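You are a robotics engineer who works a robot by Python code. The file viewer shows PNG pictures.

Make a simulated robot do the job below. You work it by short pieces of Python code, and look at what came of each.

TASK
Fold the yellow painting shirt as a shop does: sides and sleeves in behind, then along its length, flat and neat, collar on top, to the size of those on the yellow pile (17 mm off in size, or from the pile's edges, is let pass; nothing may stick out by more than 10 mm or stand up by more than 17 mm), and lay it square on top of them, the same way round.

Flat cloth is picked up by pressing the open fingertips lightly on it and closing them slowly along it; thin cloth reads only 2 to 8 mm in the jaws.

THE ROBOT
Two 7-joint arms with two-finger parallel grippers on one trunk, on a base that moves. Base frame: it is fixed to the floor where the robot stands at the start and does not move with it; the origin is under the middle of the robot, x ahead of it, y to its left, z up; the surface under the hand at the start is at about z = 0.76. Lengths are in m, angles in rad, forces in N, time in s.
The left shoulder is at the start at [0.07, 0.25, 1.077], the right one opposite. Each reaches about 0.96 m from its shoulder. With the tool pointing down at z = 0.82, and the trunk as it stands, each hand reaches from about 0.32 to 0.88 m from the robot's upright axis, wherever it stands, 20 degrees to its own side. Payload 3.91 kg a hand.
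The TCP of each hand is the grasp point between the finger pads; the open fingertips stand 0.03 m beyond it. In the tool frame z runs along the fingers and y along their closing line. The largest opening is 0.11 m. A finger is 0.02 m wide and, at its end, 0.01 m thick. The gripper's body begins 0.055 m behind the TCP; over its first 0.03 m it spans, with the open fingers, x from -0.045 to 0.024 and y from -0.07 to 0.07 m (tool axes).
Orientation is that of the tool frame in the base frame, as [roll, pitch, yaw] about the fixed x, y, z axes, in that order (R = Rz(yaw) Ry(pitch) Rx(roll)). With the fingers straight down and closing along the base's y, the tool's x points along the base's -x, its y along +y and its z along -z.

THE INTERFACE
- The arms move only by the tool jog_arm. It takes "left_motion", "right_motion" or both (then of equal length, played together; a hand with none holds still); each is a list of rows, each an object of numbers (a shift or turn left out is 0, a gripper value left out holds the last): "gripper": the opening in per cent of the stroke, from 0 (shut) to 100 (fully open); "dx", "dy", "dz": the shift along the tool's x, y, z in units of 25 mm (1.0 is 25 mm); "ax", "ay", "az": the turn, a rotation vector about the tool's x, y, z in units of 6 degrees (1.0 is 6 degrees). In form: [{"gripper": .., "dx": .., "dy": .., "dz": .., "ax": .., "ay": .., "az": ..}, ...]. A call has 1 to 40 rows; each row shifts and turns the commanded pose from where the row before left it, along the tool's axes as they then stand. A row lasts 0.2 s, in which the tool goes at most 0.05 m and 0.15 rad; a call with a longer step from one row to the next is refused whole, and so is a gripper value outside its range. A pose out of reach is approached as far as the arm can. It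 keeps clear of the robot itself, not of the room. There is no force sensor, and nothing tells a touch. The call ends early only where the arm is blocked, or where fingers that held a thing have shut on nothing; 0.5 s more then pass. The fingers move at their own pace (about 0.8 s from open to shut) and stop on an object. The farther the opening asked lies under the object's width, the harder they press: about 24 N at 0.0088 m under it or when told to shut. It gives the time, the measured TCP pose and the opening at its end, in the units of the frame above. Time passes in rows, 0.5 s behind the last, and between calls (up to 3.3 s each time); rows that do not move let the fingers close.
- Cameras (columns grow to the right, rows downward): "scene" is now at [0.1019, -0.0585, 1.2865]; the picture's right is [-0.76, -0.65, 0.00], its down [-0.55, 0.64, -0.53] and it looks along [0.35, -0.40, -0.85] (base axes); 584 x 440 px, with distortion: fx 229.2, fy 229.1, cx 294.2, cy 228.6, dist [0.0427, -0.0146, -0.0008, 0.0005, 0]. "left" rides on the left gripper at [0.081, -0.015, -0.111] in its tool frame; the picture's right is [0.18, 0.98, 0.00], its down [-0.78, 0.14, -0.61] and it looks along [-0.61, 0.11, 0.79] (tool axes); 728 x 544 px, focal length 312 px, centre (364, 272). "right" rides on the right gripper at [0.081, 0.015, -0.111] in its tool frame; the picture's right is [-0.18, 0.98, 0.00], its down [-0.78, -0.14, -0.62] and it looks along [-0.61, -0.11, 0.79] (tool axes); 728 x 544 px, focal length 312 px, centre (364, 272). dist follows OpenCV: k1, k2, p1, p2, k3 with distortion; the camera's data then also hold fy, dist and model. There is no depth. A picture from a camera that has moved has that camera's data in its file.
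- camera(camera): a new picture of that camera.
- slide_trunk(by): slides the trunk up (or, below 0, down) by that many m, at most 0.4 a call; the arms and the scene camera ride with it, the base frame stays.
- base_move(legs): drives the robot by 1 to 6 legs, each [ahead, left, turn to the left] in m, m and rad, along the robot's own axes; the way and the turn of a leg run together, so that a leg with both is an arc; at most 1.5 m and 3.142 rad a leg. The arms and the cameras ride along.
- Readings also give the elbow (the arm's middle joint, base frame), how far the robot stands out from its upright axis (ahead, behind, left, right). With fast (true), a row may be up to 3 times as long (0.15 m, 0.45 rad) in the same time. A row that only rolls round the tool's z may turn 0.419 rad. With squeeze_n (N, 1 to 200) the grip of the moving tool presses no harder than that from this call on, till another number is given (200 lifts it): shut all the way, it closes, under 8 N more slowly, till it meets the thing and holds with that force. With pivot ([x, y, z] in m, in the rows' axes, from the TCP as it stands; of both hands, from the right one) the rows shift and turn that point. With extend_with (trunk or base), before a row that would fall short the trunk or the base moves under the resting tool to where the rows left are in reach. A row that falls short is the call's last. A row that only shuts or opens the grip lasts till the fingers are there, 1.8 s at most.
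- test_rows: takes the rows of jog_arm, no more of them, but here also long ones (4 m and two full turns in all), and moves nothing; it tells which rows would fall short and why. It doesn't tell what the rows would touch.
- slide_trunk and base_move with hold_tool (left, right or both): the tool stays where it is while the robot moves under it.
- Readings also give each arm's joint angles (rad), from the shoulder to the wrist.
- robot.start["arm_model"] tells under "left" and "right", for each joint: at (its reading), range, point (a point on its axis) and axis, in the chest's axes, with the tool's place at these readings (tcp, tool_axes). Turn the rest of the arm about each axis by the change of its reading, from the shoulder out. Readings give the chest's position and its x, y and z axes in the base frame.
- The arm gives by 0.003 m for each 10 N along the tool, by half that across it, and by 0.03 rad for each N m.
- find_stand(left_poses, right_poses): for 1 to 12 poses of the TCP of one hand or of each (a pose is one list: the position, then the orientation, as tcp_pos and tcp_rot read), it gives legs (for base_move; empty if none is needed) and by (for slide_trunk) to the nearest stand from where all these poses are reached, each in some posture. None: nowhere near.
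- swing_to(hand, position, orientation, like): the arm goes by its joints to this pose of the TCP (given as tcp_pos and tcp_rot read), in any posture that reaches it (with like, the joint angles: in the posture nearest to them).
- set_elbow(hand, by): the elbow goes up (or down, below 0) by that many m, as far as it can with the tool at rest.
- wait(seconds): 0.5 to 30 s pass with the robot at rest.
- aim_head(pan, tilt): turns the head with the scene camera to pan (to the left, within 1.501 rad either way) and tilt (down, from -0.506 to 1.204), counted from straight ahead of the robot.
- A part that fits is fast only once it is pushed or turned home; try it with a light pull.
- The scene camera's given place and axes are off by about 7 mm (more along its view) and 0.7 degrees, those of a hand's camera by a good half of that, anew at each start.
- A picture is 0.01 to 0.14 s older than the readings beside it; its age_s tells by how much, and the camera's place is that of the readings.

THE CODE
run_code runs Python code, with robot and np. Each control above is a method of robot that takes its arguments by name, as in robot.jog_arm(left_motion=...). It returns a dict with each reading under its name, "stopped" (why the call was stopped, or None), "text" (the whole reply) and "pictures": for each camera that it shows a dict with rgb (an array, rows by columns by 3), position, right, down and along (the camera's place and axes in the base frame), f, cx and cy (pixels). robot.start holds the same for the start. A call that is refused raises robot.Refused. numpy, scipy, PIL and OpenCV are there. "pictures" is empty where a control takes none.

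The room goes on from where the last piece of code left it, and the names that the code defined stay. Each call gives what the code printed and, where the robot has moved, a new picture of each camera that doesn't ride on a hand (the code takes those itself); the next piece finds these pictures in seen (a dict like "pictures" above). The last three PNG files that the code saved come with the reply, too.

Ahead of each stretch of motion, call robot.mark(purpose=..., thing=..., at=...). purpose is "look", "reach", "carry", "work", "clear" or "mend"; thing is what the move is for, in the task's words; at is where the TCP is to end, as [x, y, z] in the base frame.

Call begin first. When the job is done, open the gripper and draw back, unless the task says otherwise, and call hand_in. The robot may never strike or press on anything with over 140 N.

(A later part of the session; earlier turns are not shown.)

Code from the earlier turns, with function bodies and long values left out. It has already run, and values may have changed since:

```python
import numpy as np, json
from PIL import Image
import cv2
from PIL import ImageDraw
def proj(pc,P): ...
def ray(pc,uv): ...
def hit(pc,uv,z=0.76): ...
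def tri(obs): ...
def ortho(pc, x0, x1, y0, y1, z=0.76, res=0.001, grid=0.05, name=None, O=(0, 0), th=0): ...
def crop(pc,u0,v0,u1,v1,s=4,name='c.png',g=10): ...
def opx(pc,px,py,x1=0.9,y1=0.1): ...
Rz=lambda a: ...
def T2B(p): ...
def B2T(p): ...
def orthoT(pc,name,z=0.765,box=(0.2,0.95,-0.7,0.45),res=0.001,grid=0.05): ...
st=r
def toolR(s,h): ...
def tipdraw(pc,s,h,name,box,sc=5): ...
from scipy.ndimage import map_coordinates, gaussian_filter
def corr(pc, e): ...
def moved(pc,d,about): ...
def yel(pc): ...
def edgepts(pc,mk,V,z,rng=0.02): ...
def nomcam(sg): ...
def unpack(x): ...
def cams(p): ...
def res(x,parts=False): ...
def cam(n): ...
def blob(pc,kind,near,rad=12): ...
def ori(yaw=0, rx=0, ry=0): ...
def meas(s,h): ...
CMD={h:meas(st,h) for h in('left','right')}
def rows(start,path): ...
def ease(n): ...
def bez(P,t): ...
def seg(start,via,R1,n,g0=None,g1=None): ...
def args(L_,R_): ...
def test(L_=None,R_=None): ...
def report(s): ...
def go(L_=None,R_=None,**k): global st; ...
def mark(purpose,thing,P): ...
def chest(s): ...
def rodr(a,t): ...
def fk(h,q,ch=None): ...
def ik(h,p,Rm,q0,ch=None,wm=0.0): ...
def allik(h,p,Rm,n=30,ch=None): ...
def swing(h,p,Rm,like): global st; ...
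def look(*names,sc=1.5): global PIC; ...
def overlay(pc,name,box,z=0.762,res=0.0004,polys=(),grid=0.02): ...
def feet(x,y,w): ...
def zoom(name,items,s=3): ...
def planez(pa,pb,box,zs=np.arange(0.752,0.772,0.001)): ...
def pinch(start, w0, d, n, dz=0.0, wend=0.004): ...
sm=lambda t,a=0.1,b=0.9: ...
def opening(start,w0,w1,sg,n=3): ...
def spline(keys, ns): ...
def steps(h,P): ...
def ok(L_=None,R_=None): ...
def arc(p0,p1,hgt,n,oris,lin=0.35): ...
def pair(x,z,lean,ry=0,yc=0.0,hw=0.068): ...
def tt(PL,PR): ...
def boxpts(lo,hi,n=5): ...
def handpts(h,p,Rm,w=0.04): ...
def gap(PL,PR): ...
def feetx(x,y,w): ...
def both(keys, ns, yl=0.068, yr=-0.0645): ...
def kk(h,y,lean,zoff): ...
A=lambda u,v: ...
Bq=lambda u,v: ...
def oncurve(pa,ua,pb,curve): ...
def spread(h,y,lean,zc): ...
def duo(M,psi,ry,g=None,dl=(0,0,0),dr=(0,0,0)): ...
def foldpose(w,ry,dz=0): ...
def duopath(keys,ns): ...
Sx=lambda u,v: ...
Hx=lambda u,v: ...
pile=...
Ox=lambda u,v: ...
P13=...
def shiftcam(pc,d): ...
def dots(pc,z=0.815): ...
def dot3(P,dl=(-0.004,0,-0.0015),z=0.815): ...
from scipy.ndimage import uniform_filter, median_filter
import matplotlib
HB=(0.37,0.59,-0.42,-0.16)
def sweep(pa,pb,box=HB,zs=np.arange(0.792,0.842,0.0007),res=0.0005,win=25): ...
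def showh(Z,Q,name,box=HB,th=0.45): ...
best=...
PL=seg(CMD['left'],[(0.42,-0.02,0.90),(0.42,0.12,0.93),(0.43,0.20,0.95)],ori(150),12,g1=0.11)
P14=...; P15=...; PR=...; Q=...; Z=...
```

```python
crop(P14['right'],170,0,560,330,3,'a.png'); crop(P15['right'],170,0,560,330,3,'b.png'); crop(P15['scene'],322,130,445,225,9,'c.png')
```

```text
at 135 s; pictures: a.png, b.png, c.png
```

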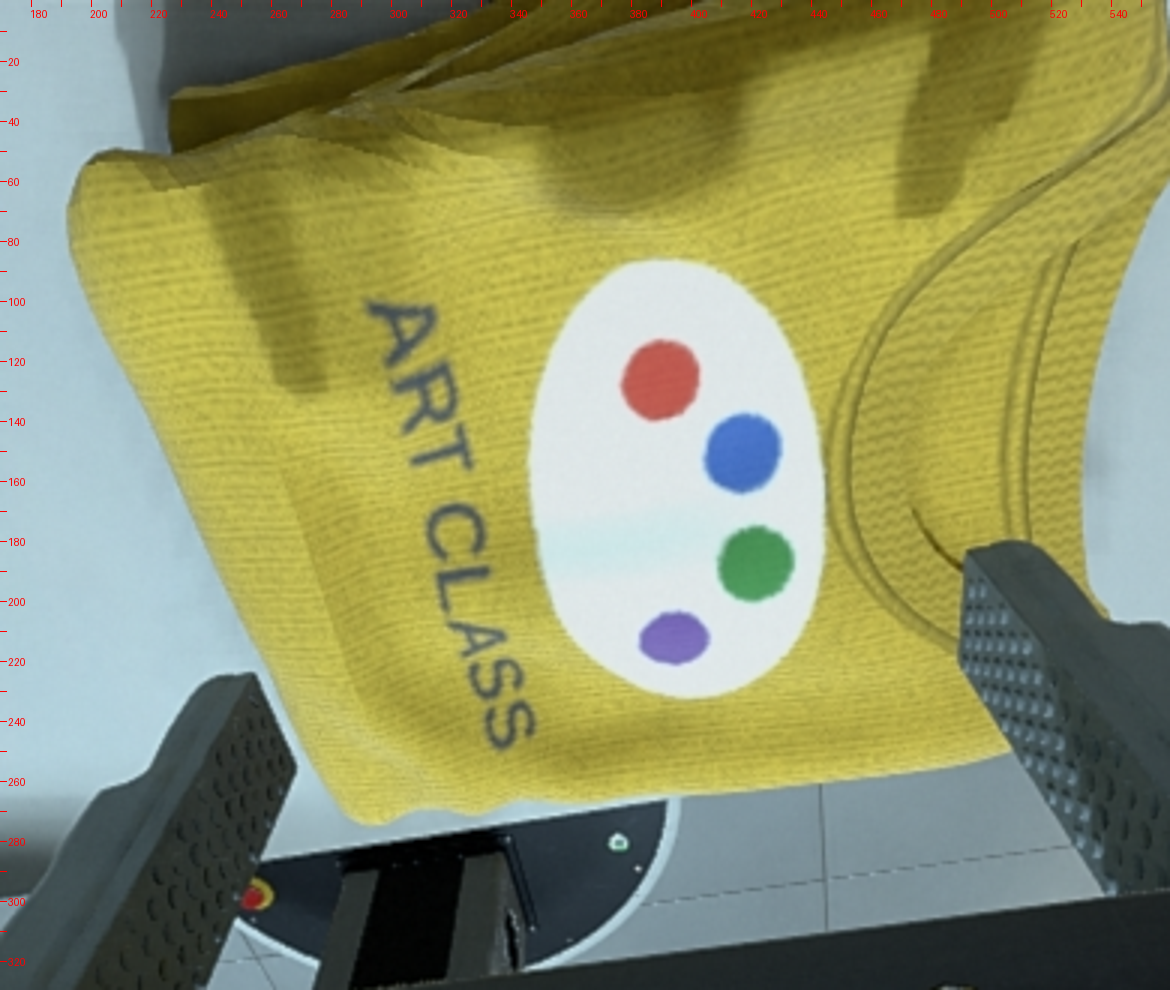

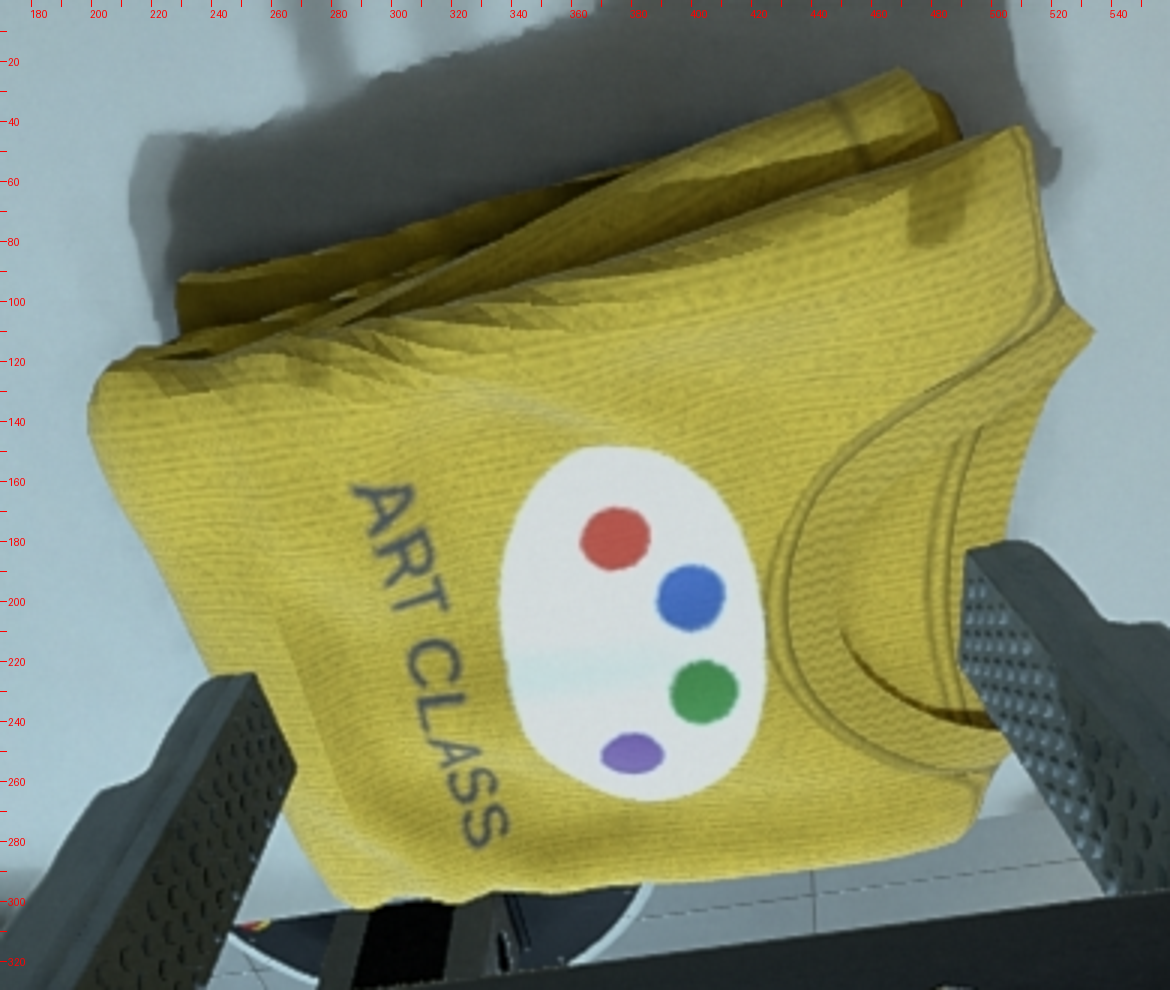

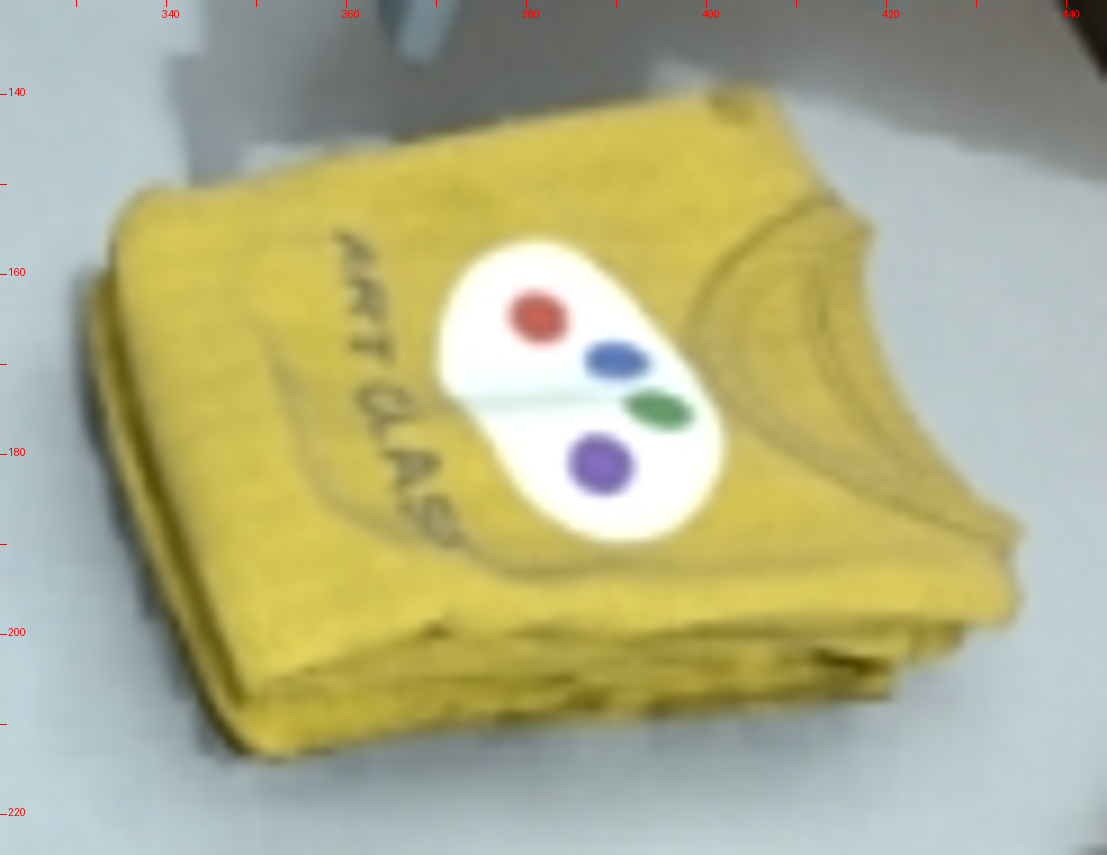

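```python
C3=lambda u,v:np.array([170+u/3-.5,v/3-.5]); C9=lambda u,v:np.array([322+u/9-.5,130+v/9-.5]); A4=lambda u,v:np.array([360+u/4-.5,v/4-.5])
r14,r15,s15=P14['right'],P15['right'],P15['scene']; l13=shiftcam(P13['left'],(-0.004,0,-0.0015)); r13=P13['right']
for nm,ob in (('far shoulder',[(r15,C3(1024,126)),(s15,C9(772,88)),(l13,A4(1143,127)),(r13,A4(1208,0))]),
 ('far collar tip',[(r15,C3(1095,331)),(s15,C9(873,232)),(l13,A4(955,432))]),
 ('near collar tip',[(s15,C9(1023,533)),(l13,A4(783,800))]),
 ('near shoulder',[(r15,C3(962,835)),(s15,C9(1012,622)),(l13,A4(715,950))]),
 ('far fold corner',[(r15,C3(108,368)),(r14,C3(88,160)),(s15,C9(140,190))]),
 ('near fold corner',[(r15,C3(345,905)),(r14,C3(358,822)),(s15,C9(245,700))]),
 ('hem far corner',[(r15,C3(903,67)),(l13,A4(1068,45))]),
 ('hem far corner b',[(r15,C3(903,67)),(l13,A4(1090,70))])):
    X,e=tri(ob); print(nm,B2T(X).round(4),np.round(e,1))
for z in(0.80,0.805,0.81,0.815): print(z,B2T(hit(r15,C3(903,67),z)).round(4),B2T(hit(r15,C3(600,180),z)).round(4),B2T(hit(s15,C9(955,650),z)).round(4))
print(B2T(r15['position']),B2T(r14['position']))
```

```text
far shoulder [ 0.5681 -0.3802  0.827 ] [4.3 1.7 4.4 7.7]
far collar tip [ 0.5221 -0.4058  0.808 ] [5.8 1.2 6.5]
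near collar tip [ 0.4221 -0.4151  0.7999] [1.3 3.1]
near shoulder [ 0.3847 -0.3829  0.8153] [3.6 1.  2.4]
far fold corner [ 0.5621 -0.1899  0.8261] [1.  0.8 0.3]
near fold corner [ 0.3928 -0.1801  0.8132] [0.6 0.9 0.1]
hem far corner [ 0.5803 -0.3591  0.8169] [3.4 2.7]
hem far corner b [ 0.5781 -0.3586  0.8225] [8.6 6.9]
0.8 [ 0.5813 -0.3627  0.8   ] [ 0.5741 -0.2991  0.8   ] [ 0.3851 -0.3778  0.8   ]
0.805 [ 0.5814 -0.3614  0.805 ] [ 0.5744 -0.2992  0.805 ] [ 0.3824 -0.3739  0.805 ]
0.81 [ 0.5816 -0.3602  0.81  ] [ 0.5747 -0.2992  0.81  ] [ 0.3797 -0.37    0.81  ]
0.815 [ 0.5818 -0.3589  0.815 ] [ 0.575  -0.2992  0.815 ] [ 0.3769 -0.3661  0.815 ]
[ 0.5892 -0.3     1.0434] [ 0.554  -0.2845  1.0406]
at 135 s; pictures: none, as the robot has not moved
```

```python
PR=seg(CMD['right'],[(0.532,-0.34,0.90),(0.533,-0.345,0.86)],ori(90,0,4),13,g1=0.11)
if ok(None,PR):
    mark('reach','hem corner that sticks out of the folded shirt',PR); go(None,PR); look('right'); P16=PIC
    pr=meas(st,'right')[0]
    overlay(PIC['right'],'a.png',(0.35,0.63,-0.44,-0.15),z=0.81,res=0.0003,polys=pile+feetx(pr[0],pr[1],0.11))
```

```text
[(np.float64(0.008), np.float64(0.155))] every row is in reach
at 135 s; pictures: scene
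```

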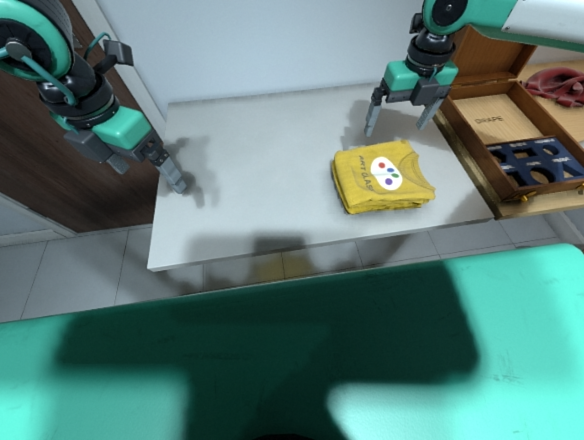

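```python
PR=seg(CMD['right'],[(0.532,-0.34,0.90),(0.533,-0.345,0.86)],ori(90,0,4),15,g1=0.11)
if ok(None,PR):
    mark('reach','hem corner that sticks out of the folded shirt',PR); go(None,PR); look('right'); P16=PIC
    pr=meas(st,'right')[0]
    overlay(PIC['right'],'a.png',(0.35,0.63,-0.44,-0.15),z=0.81,res=0.0003,polys=pile+feetx(pr[0],pr[1],0.11))
```

```text
[(np.float64(0.007), np.float64(0.135))] every row is in reach
left tip [0.429  0.2003 0.9493] err mm [-1.   0.3 -0.7] rot err deg [-0.14 -0.05 -0.12] grip 0.1099 elbow [0.3  0.55 1.24] q [2.246, 0.862, -2.026, 2.269, -1.192, 1.368, 0.756]
right tip [ 0.5329 -0.3447  0.8598] err mm [-0.1  0.3 -0.2] rot err deg [-0.23  0.1   0.23] grip 0.1095 elbow [ 0.27 -0.59  1.14] q [1.948, 1.054, -2.025, 1.897, 1.752, -1.449, -0.805]
t 138.3 stopped None chest [-0.117, -0.1701, 1.0719]
at 138 s; pictures: scene, right.png, a.png
```

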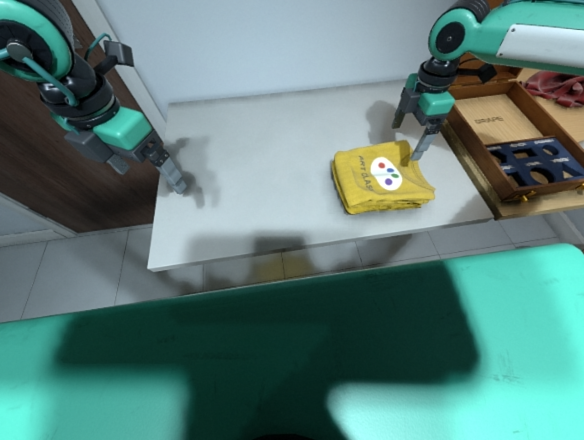

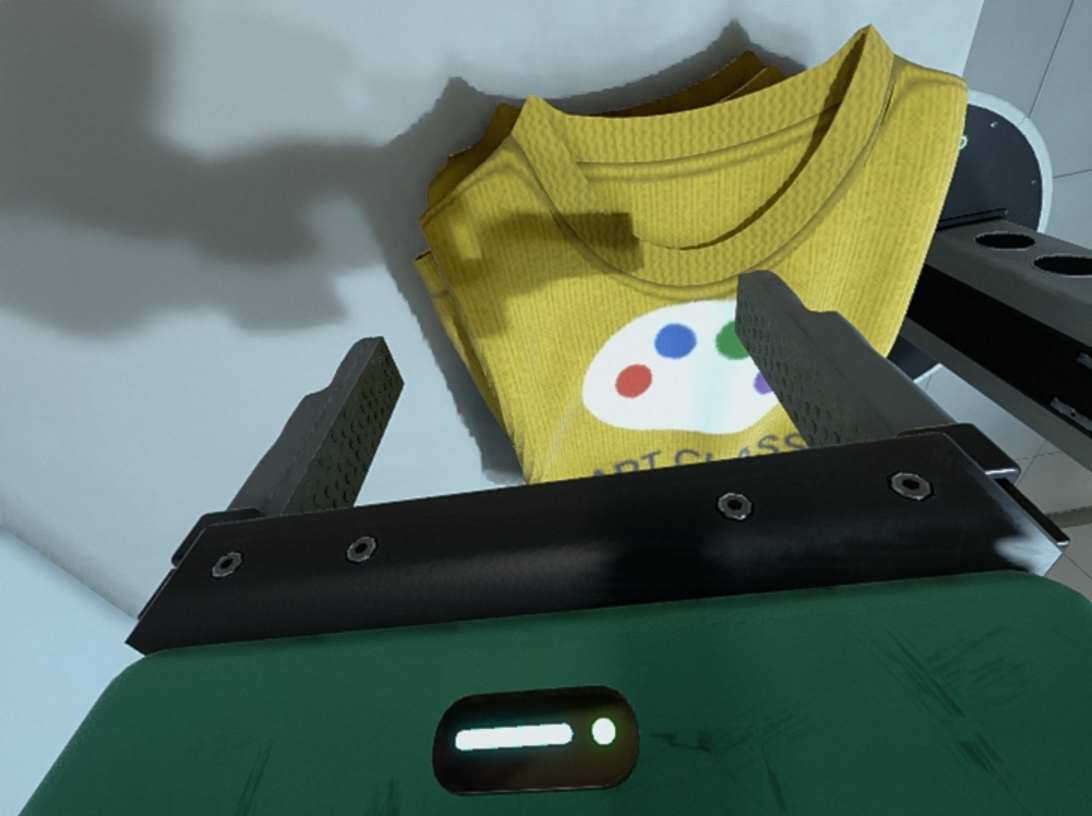

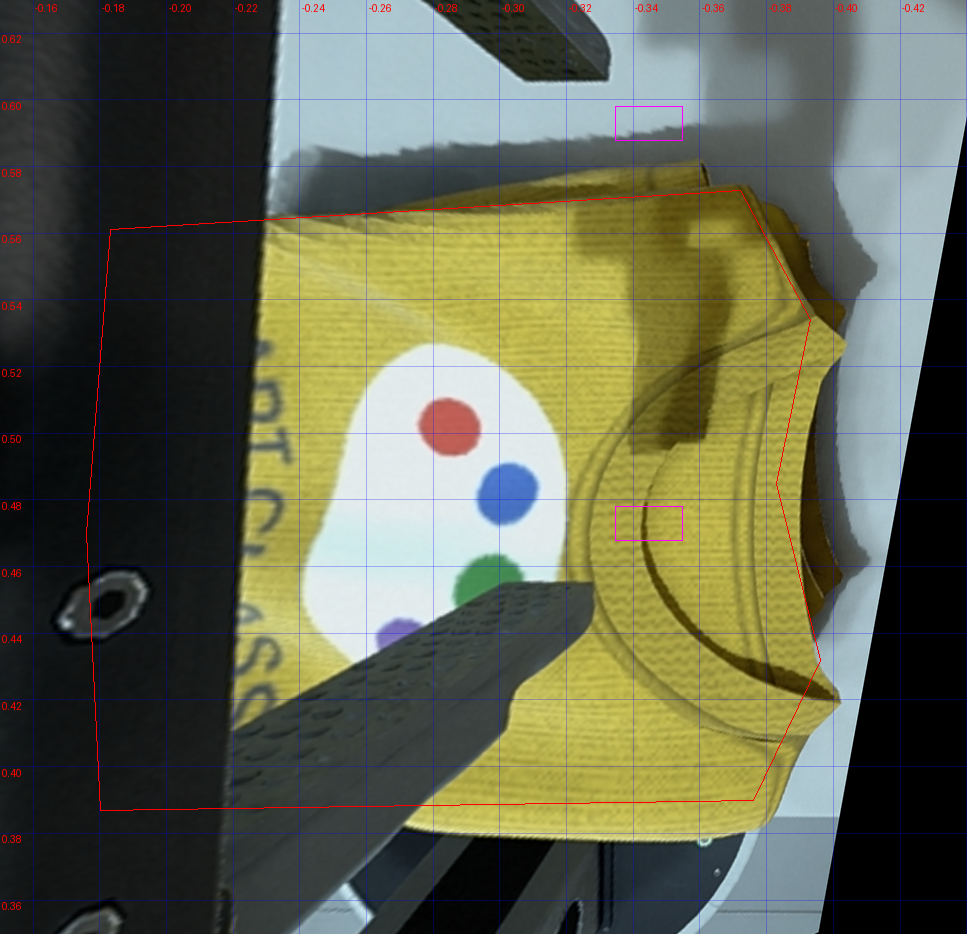

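```python
def tuck(w,zfar,zpin=0.805,y=-0.350,xp=0.478):
    ry=np.degrees(np.arcsin((zpin-zfar)/w)); Rm=ori(90,0,ry)
    return (np.array([xp,y,zpin])-Rm[:,1]*w/2,Rm,w)
a=tuck(0.11,0.797)
PR=seg(CMD['right'],[a[0]+[0,0,0.02],a[0]],a[1],6)+[tuck(w,z) for w,z in zip((0.106,0.102,0.098,0.094,0.091,0.087),(0.797,0.799,0.802,0.805,0.807,0.809))]
if ok(None,PR):
    mark('work','tuck in the hem corner of the folded shirt',PR); go(None,PR); look('right')
    pr=meas(st,'right')[0]
    overlay(PIC['right'],'a.png',(0.35,0.63,-0.44,-0.15),z=0.81,res=0.0003,polys=pile)
```

```text
[(np.float64(0.013), np.float64(0.031))] every row is in reach
left tip [0.429  0.2005 0.9493] err mm [-1.   0.5 -0.7] rot err deg [-0.14 -0.05 -0.12] grip 0.1099 elbow [0.3  0.55 1.24] q [2.246, 0.862, -2.026, 2.267, -1.19, 1.368, 0.756]
right tip [ 0.5219 -0.35    0.8102] err mm [0.4 0.  3.2] rot err deg [ 0.12  0.31 -0.17] grip 0.0864 elbow [ 0.25 -0.6   1.12] q [1.888, 1.124, -2.07, 1.998, 1.578, -1.295, -0.737]
t 141.1 stopped None chest [-0.1173, -0.1698, 1.0714]
at 141 s; pictures: scene, right.png, a.png
```

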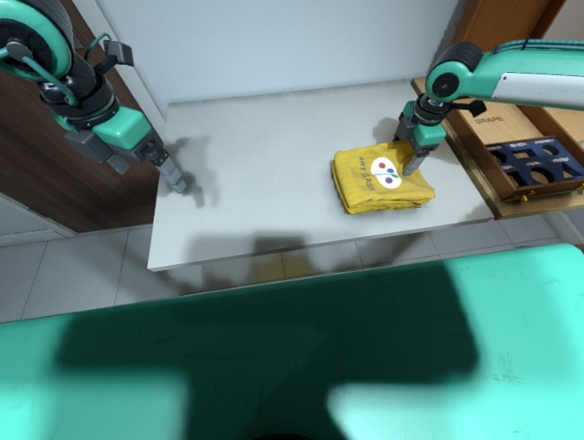

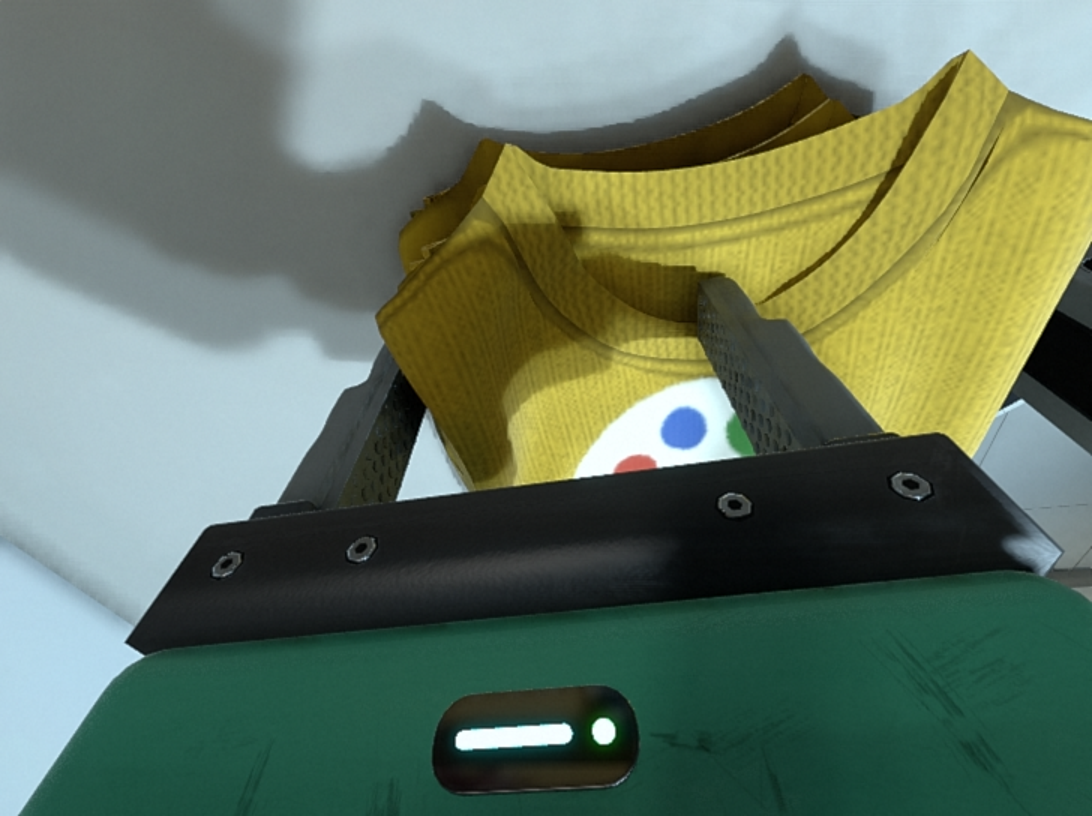

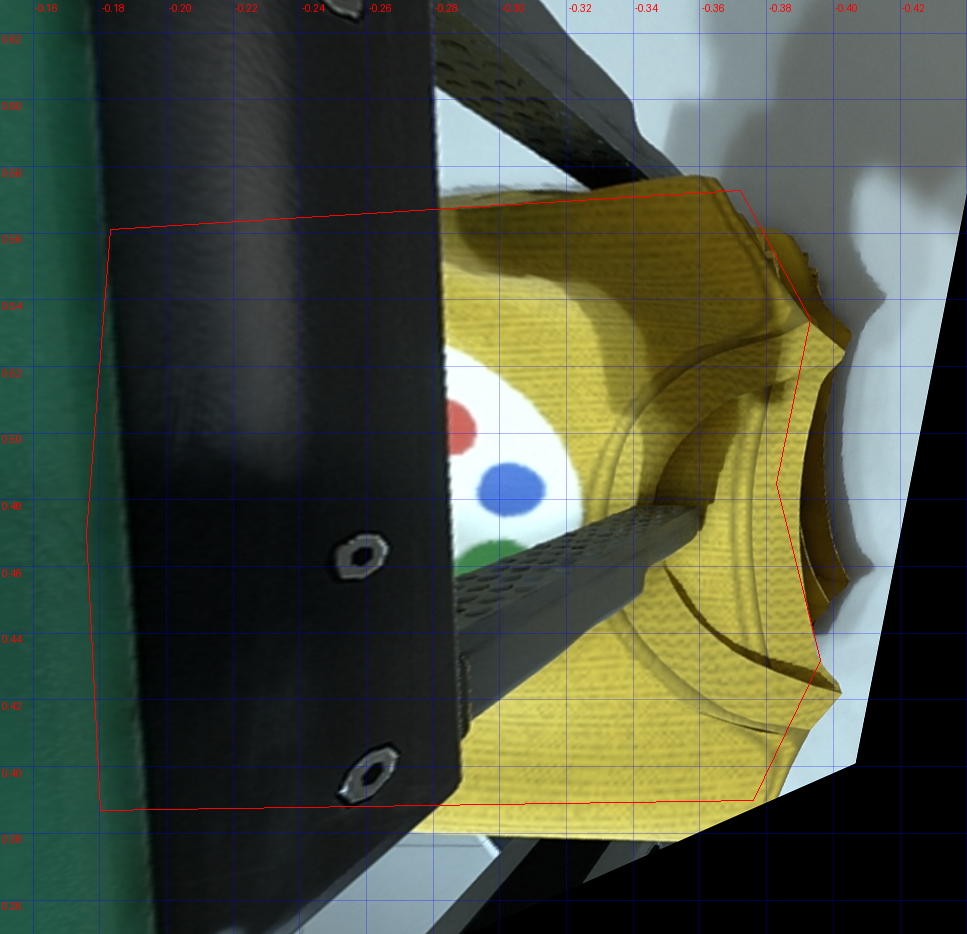

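```python
PR=[tuck(w,0.809) for w in(0.095,0.103,0.11)]
PR+=seg((PR[-1][0],PR[-1][1]),[PR[-1][0]+[0,0,0.025],(0.533,-0.345,0.86)],ori(90,0,4),5)
if ok(None,PR):
    mark('clear','lift off the folded shirt',PR); go(None,PR); look('right'); P17=PIC
    overlay(PIC['right'],'a.png',(0.35,0.63,-0.44,-0.15),z=0.81,res=0.0003,polys=pile)
    crop(PIC['scene'],322,130,445,225,9,'c.png')
```

```text
[(np.float64(0.014), np.float64(0.027))] every row is in reach
left tip [0.4287 0.2004 0.9497] err mm [-1.3  0.4 -0.3] rot err deg [-0.14 -0.05 -0.12] grip 0.1099 elbow [0.3  0.55 1.24] q [2.248, 0.862, -2.025, 2.269, -1.19, 1.37, 0.756]
right tip [ 0.5328 -0.3452  0.8609] err mm [-0.2 -0.2  0.9] rot err deg [ 0.11 -0.18  0.06] grip 0.1099 elbow [ 0.27 -0.59  1.14] q [1.953, 1.058, -2.028, 1.901, 1.754, -1.443, -0.803]
t 143.1 stopped None chest [-0.1173, -0.1701, 1.0712]
at 143 s; pictures: scene, right.png, a.png, c.png
```

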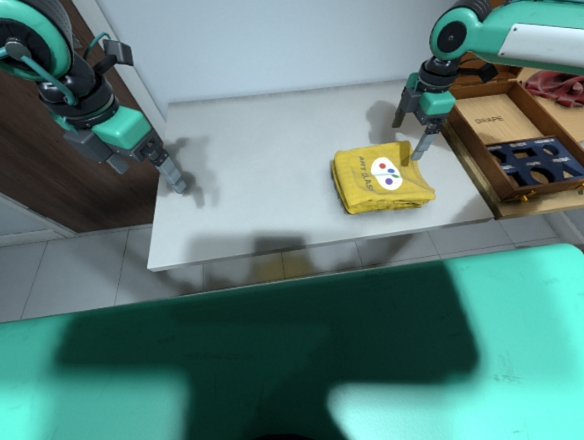

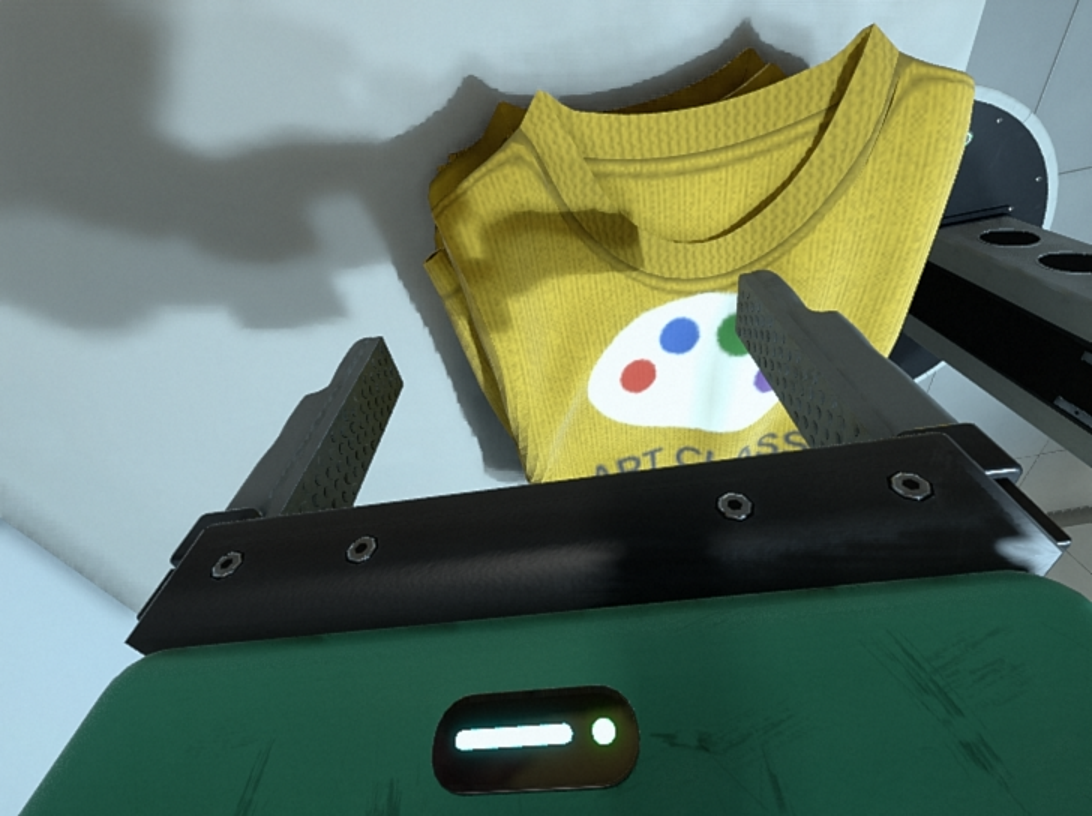

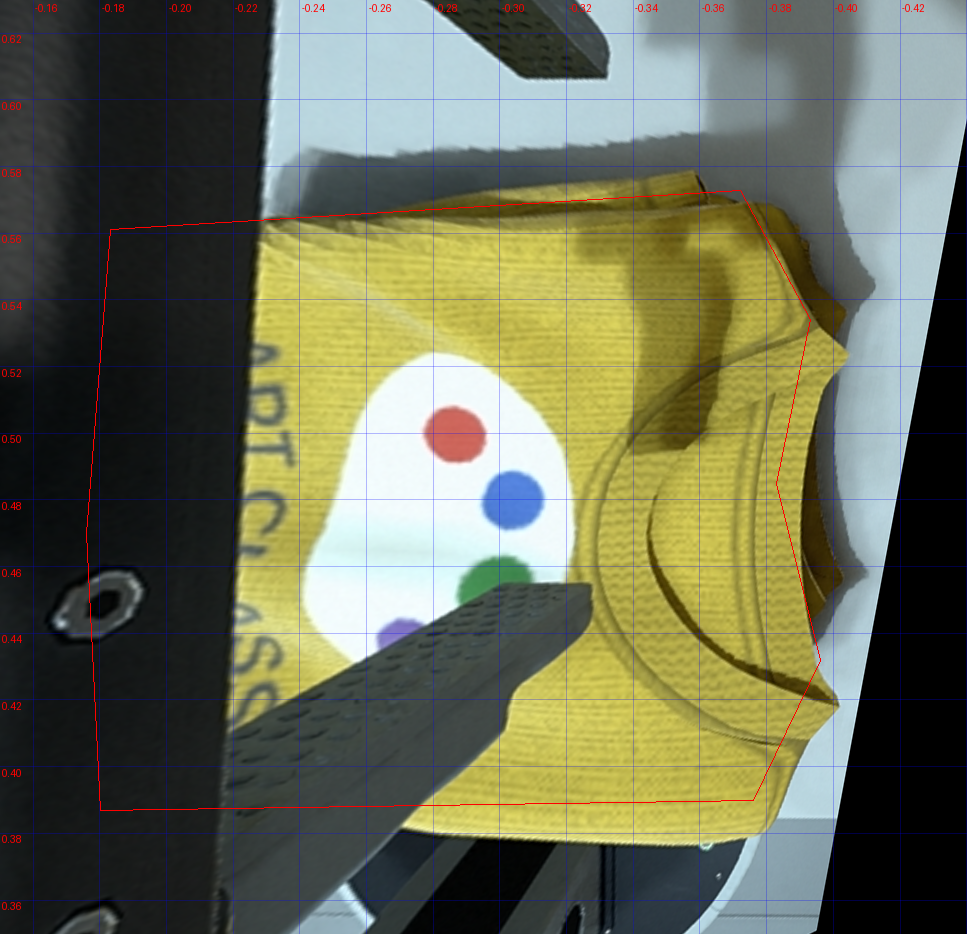

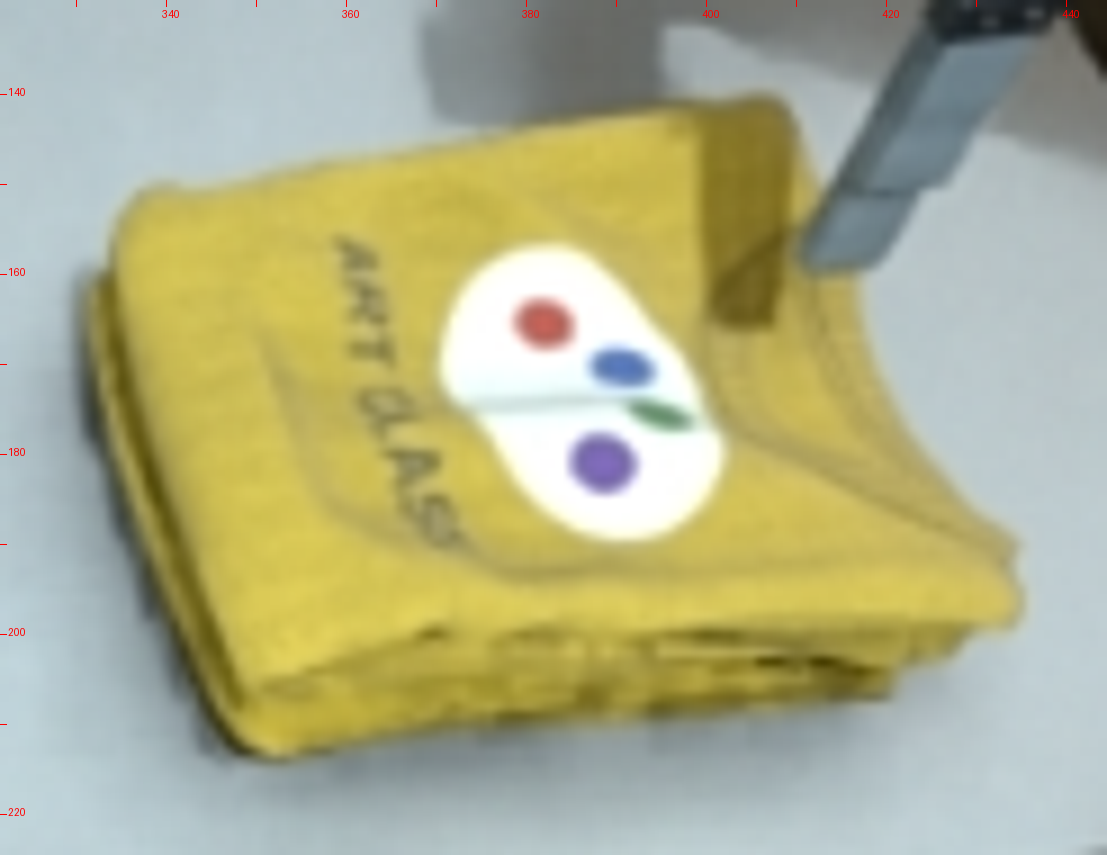

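```python
def two(xn,zn,xf,zf,y=-0.347):
    w=np.hypot(xf-xn,zf-zn); Rm=ori(90,0,np.degrees(np.arctan2(zn-zf,xf-xn)))
    return (np.array([(xn+xf)/2,y,(zn+zf)/2]),Rm,w)
a=two(0.530,0.8135,0.586,0.802)
PR=seg(CMD['right'],[a[0]+[0.004,0,0.04],a[0]+[0.003,0,0.02],a[0]],a[1],7,g1=a[2])
PR+=[two(*v) for v in((0.530,0.8135,0.581,0.802),(0.530,0.8135,0.576,0.803),(0.531,0.8135,0.572,0.8045),(0.535,0.8135,0.572,0.8045),(0.539,0.8135,0.572,0.805),(0.543,0.8135,0.572,0.8055))]
if ok(None,PR):
    mark('work','square the shoulder over the hem corner',PR); go(None,PR); look('right')
    overlay(PIC['right'],'a.png',(0.35,0.63,-0.44,-0.15),z=0.81,res=0.0003,polys=pile)
```

```text
[(np.float64(0.011), np.float64(0.024))] every row is in reach
left tip [0.429  0.2006 0.9495] err mm [-1.   0.6 -0.5] rot err deg [-0.14 -0.05 -0.12] grip 0.1099 elbow [0.3  0.55 1.24] q [2.25, 0.864, -2.025, 2.269, -1.189, 1.37, 0.756]
right tip [ 0.5574 -0.3473  0.81  ] err mm [-0.1 -0.3  0.5] rot err deg [-0.11  0.2   0.06] grip 0.0297 elbow [ 0.32 -0.55  1.13] q [1.841, 0.906, -2.077, 1.656, 1.881, -1.485, -0.932]
t 145.9 stopped None chest [-0.1168, -0.17, 1.071]
at 146 s; pictures: scene, right.png, a.png
```

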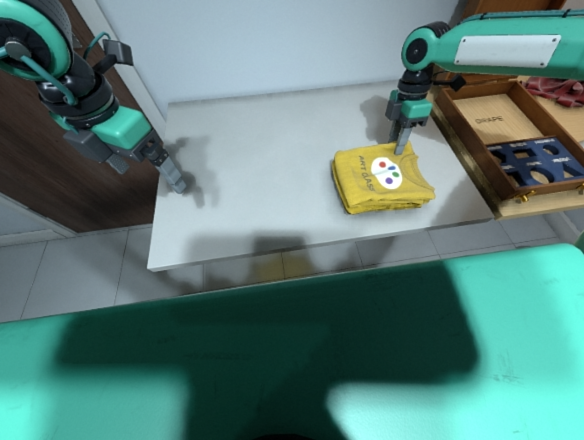

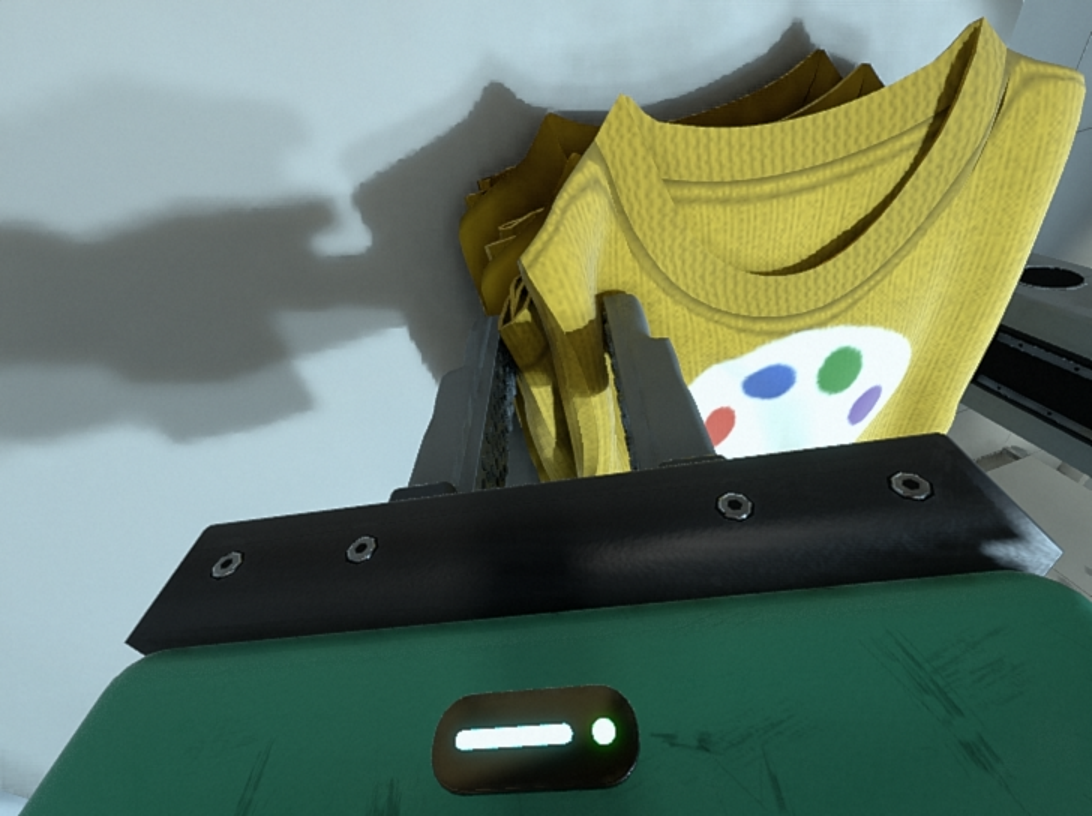

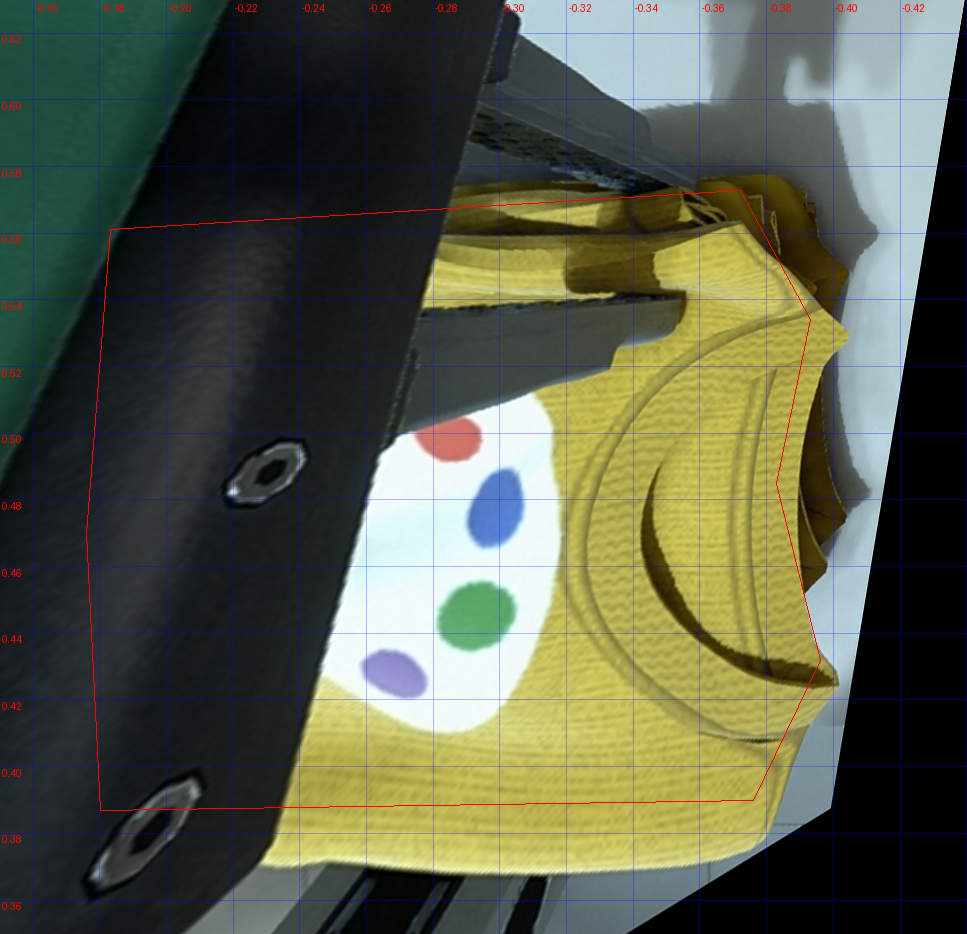

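```python
PR=[two(0.543,0.8135,0.577,0.8055),two(0.543,0.815,0.583,0.807)]
PR+=seg((PR[-1][0],PR[-1][1]),[PR[-1][0]+[0.003,0,0.03],(0.545,-0.335,0.87)],ori(90,0,4),6)
for i in range(4,8): PR[i]=(PR[i][0],PR[i][1],0.11)
if ok(None,PR):
    mark('clear','lift off the folded shirt',PR); go(None,PR); look('right'); P18=PIC
    overlay(PIC['right'],'a.png',(0.35,0.63,-0.44,-0.15),z=0.81,res=0.0003,polys=pile)
    crop(PIC['scene'],322,130,445,225,9,'c.png'); print(B2T(PIC['right']['position']))
```

```text
[(np.float64(0.014), np.float64(0.038))] every row is in reach
left tip [0.4288 0.2004 0.9495] err mm [-1.2  0.4 -0.5] rot err deg [-0.14 -0.05 -0.12] grip 0.1099 elbow [0.3  0.54 1.24] q [2.246, 0.862, -2.026, 2.269, -1.192, 1.368, 0.756]
right tip [ 0.5444 -0.335   0.8699] err mm [-0.6 -0.  -0.1] rot err deg [-0.17 -0.01  0.18] grip 0.1099 elbow [ 0.28 -0.58  1.15] q [1.97, 1.011, -2.037, 1.868, 1.78, -1.445, -0.799]
t 148.0 stopped None chest [-0.1171, -0.17, 1.0722]
[ 0.542  -0.4048  1.0013]
at 148 s; pictures: scene, right.png, a.png, c.png
```

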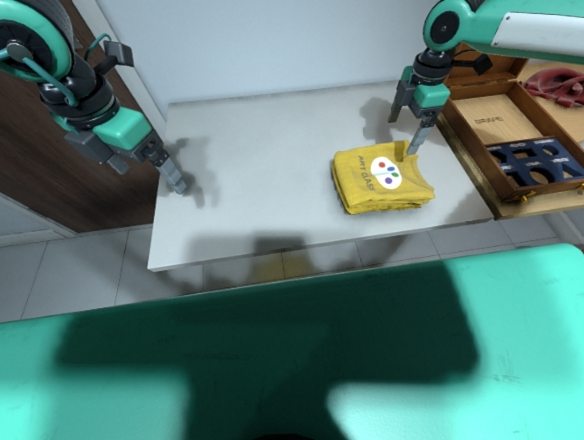

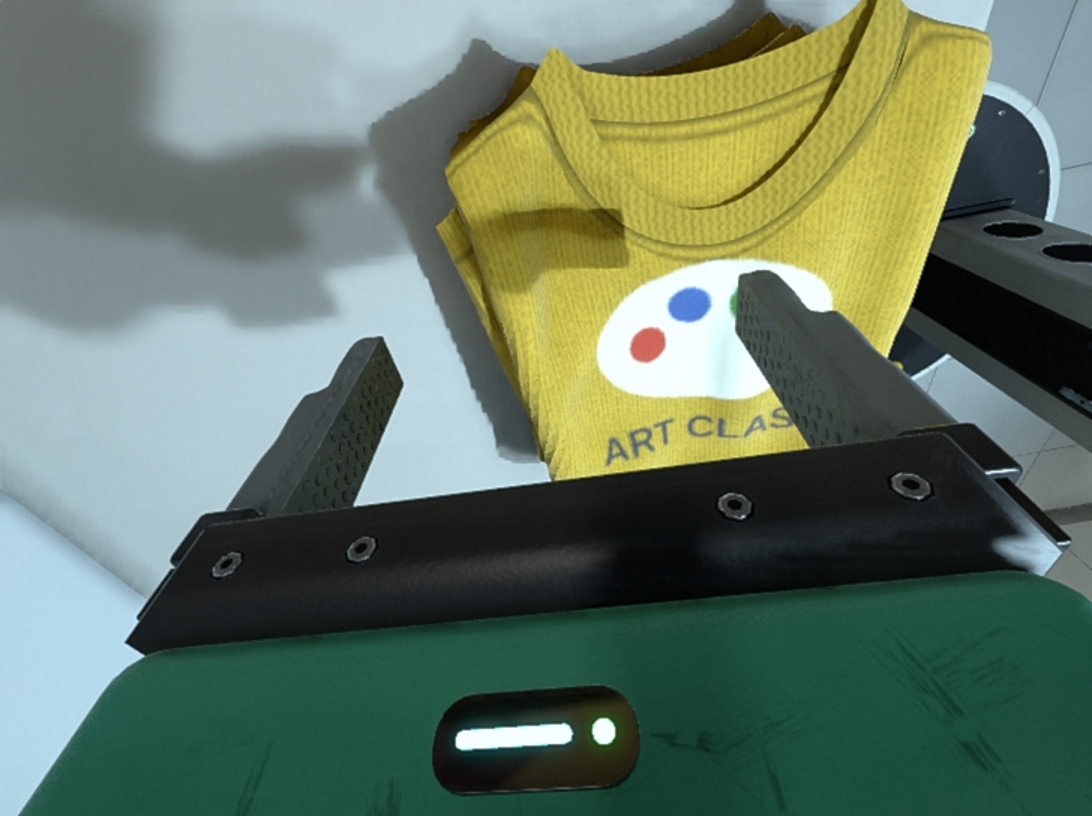

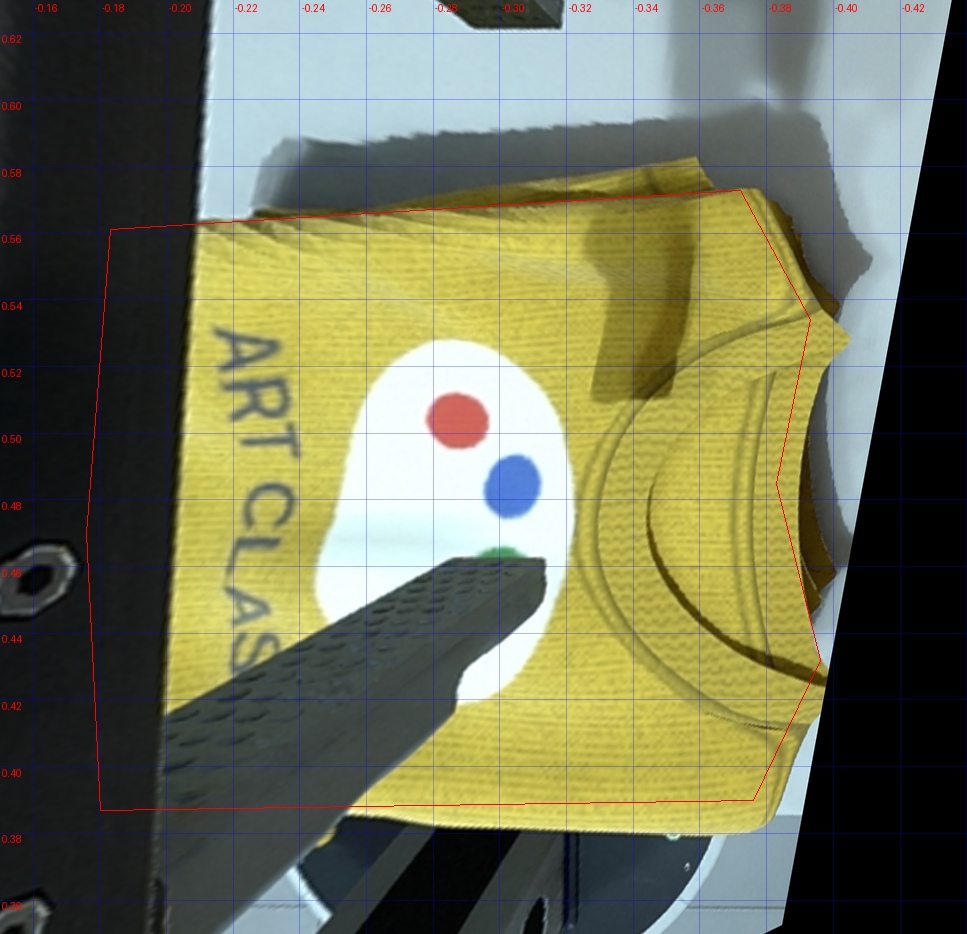

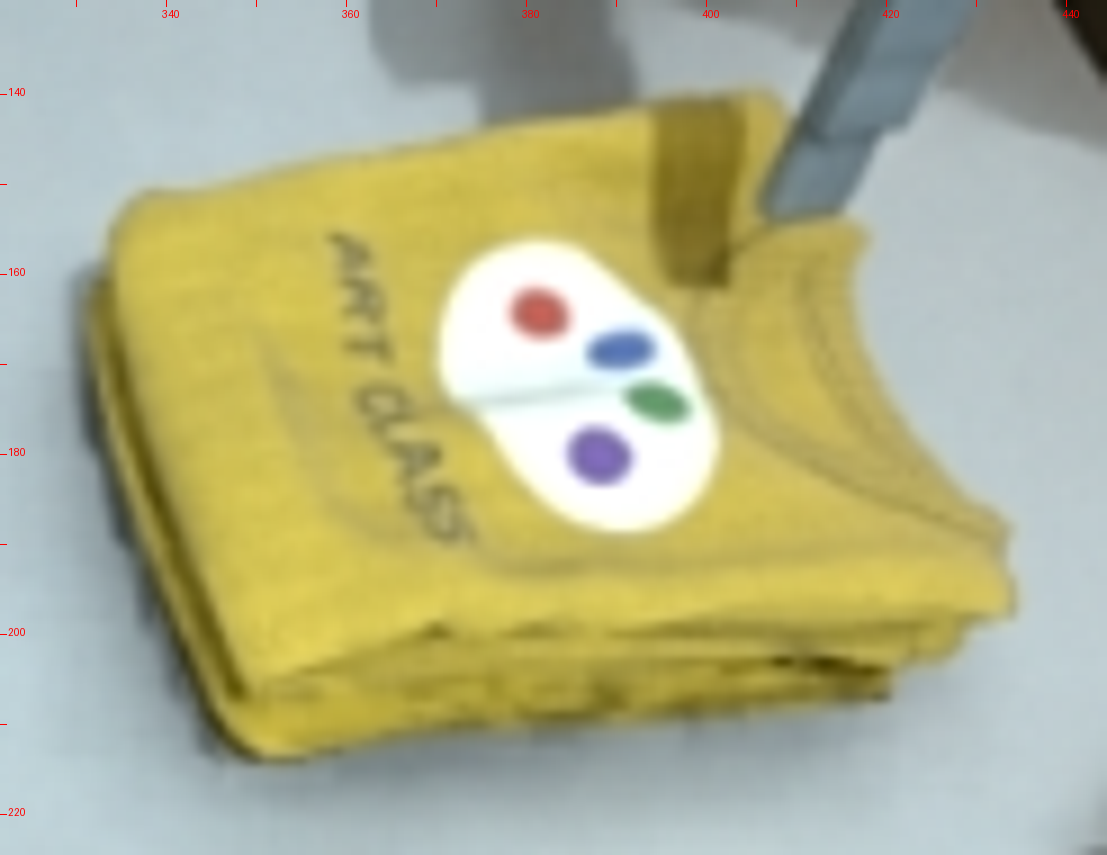

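```python
PR=seg(CMD['right'],[(0.46,-0.335,0.88),(0.385,-0.335,0.88)],ori(90,0,0),6)
if ok(None,PR):
    mark('look','near side of the folded shirt',PR); go(None,PR); look('right'); P19=PIC
    overlay(PIC['right'],'a.png',(0.35,0.63,-0.44,-0.15),z=0.81,res=0.0003,polys=pile); print(B2T(PIC['right']['position']))
```

```text
[(np.float64(0.034), np.float64(0.015))] every row is in reach
left tip [0.4291 0.2003 0.9495] err mm [-0.9  0.3 -0.5] rot err deg [-0.14 -0.05 -0.12] grip 0.1099 elbow [0.3  0.55 1.24] q [2.248, 0.862, -2.026, 2.265, -1.189, 1.37, 0.754]
right tip [ 0.3848 -0.335   0.8802] err mm [-0.2 -0.   0.2] rot err deg [0.17 0.21 0.06] grip 0.1099 elbow [ 0.16 -0.63  1.12] q [2.089, 1.358, -2.028, 2.382, 1.682, -1.529, -0.586]
t 149.6 stopped None chest [-0.1179, -0.17, 1.0712]
[ 0.3742 -0.4054  1.0109]
at 150 s; pictures: scene, right.png, a.png
```

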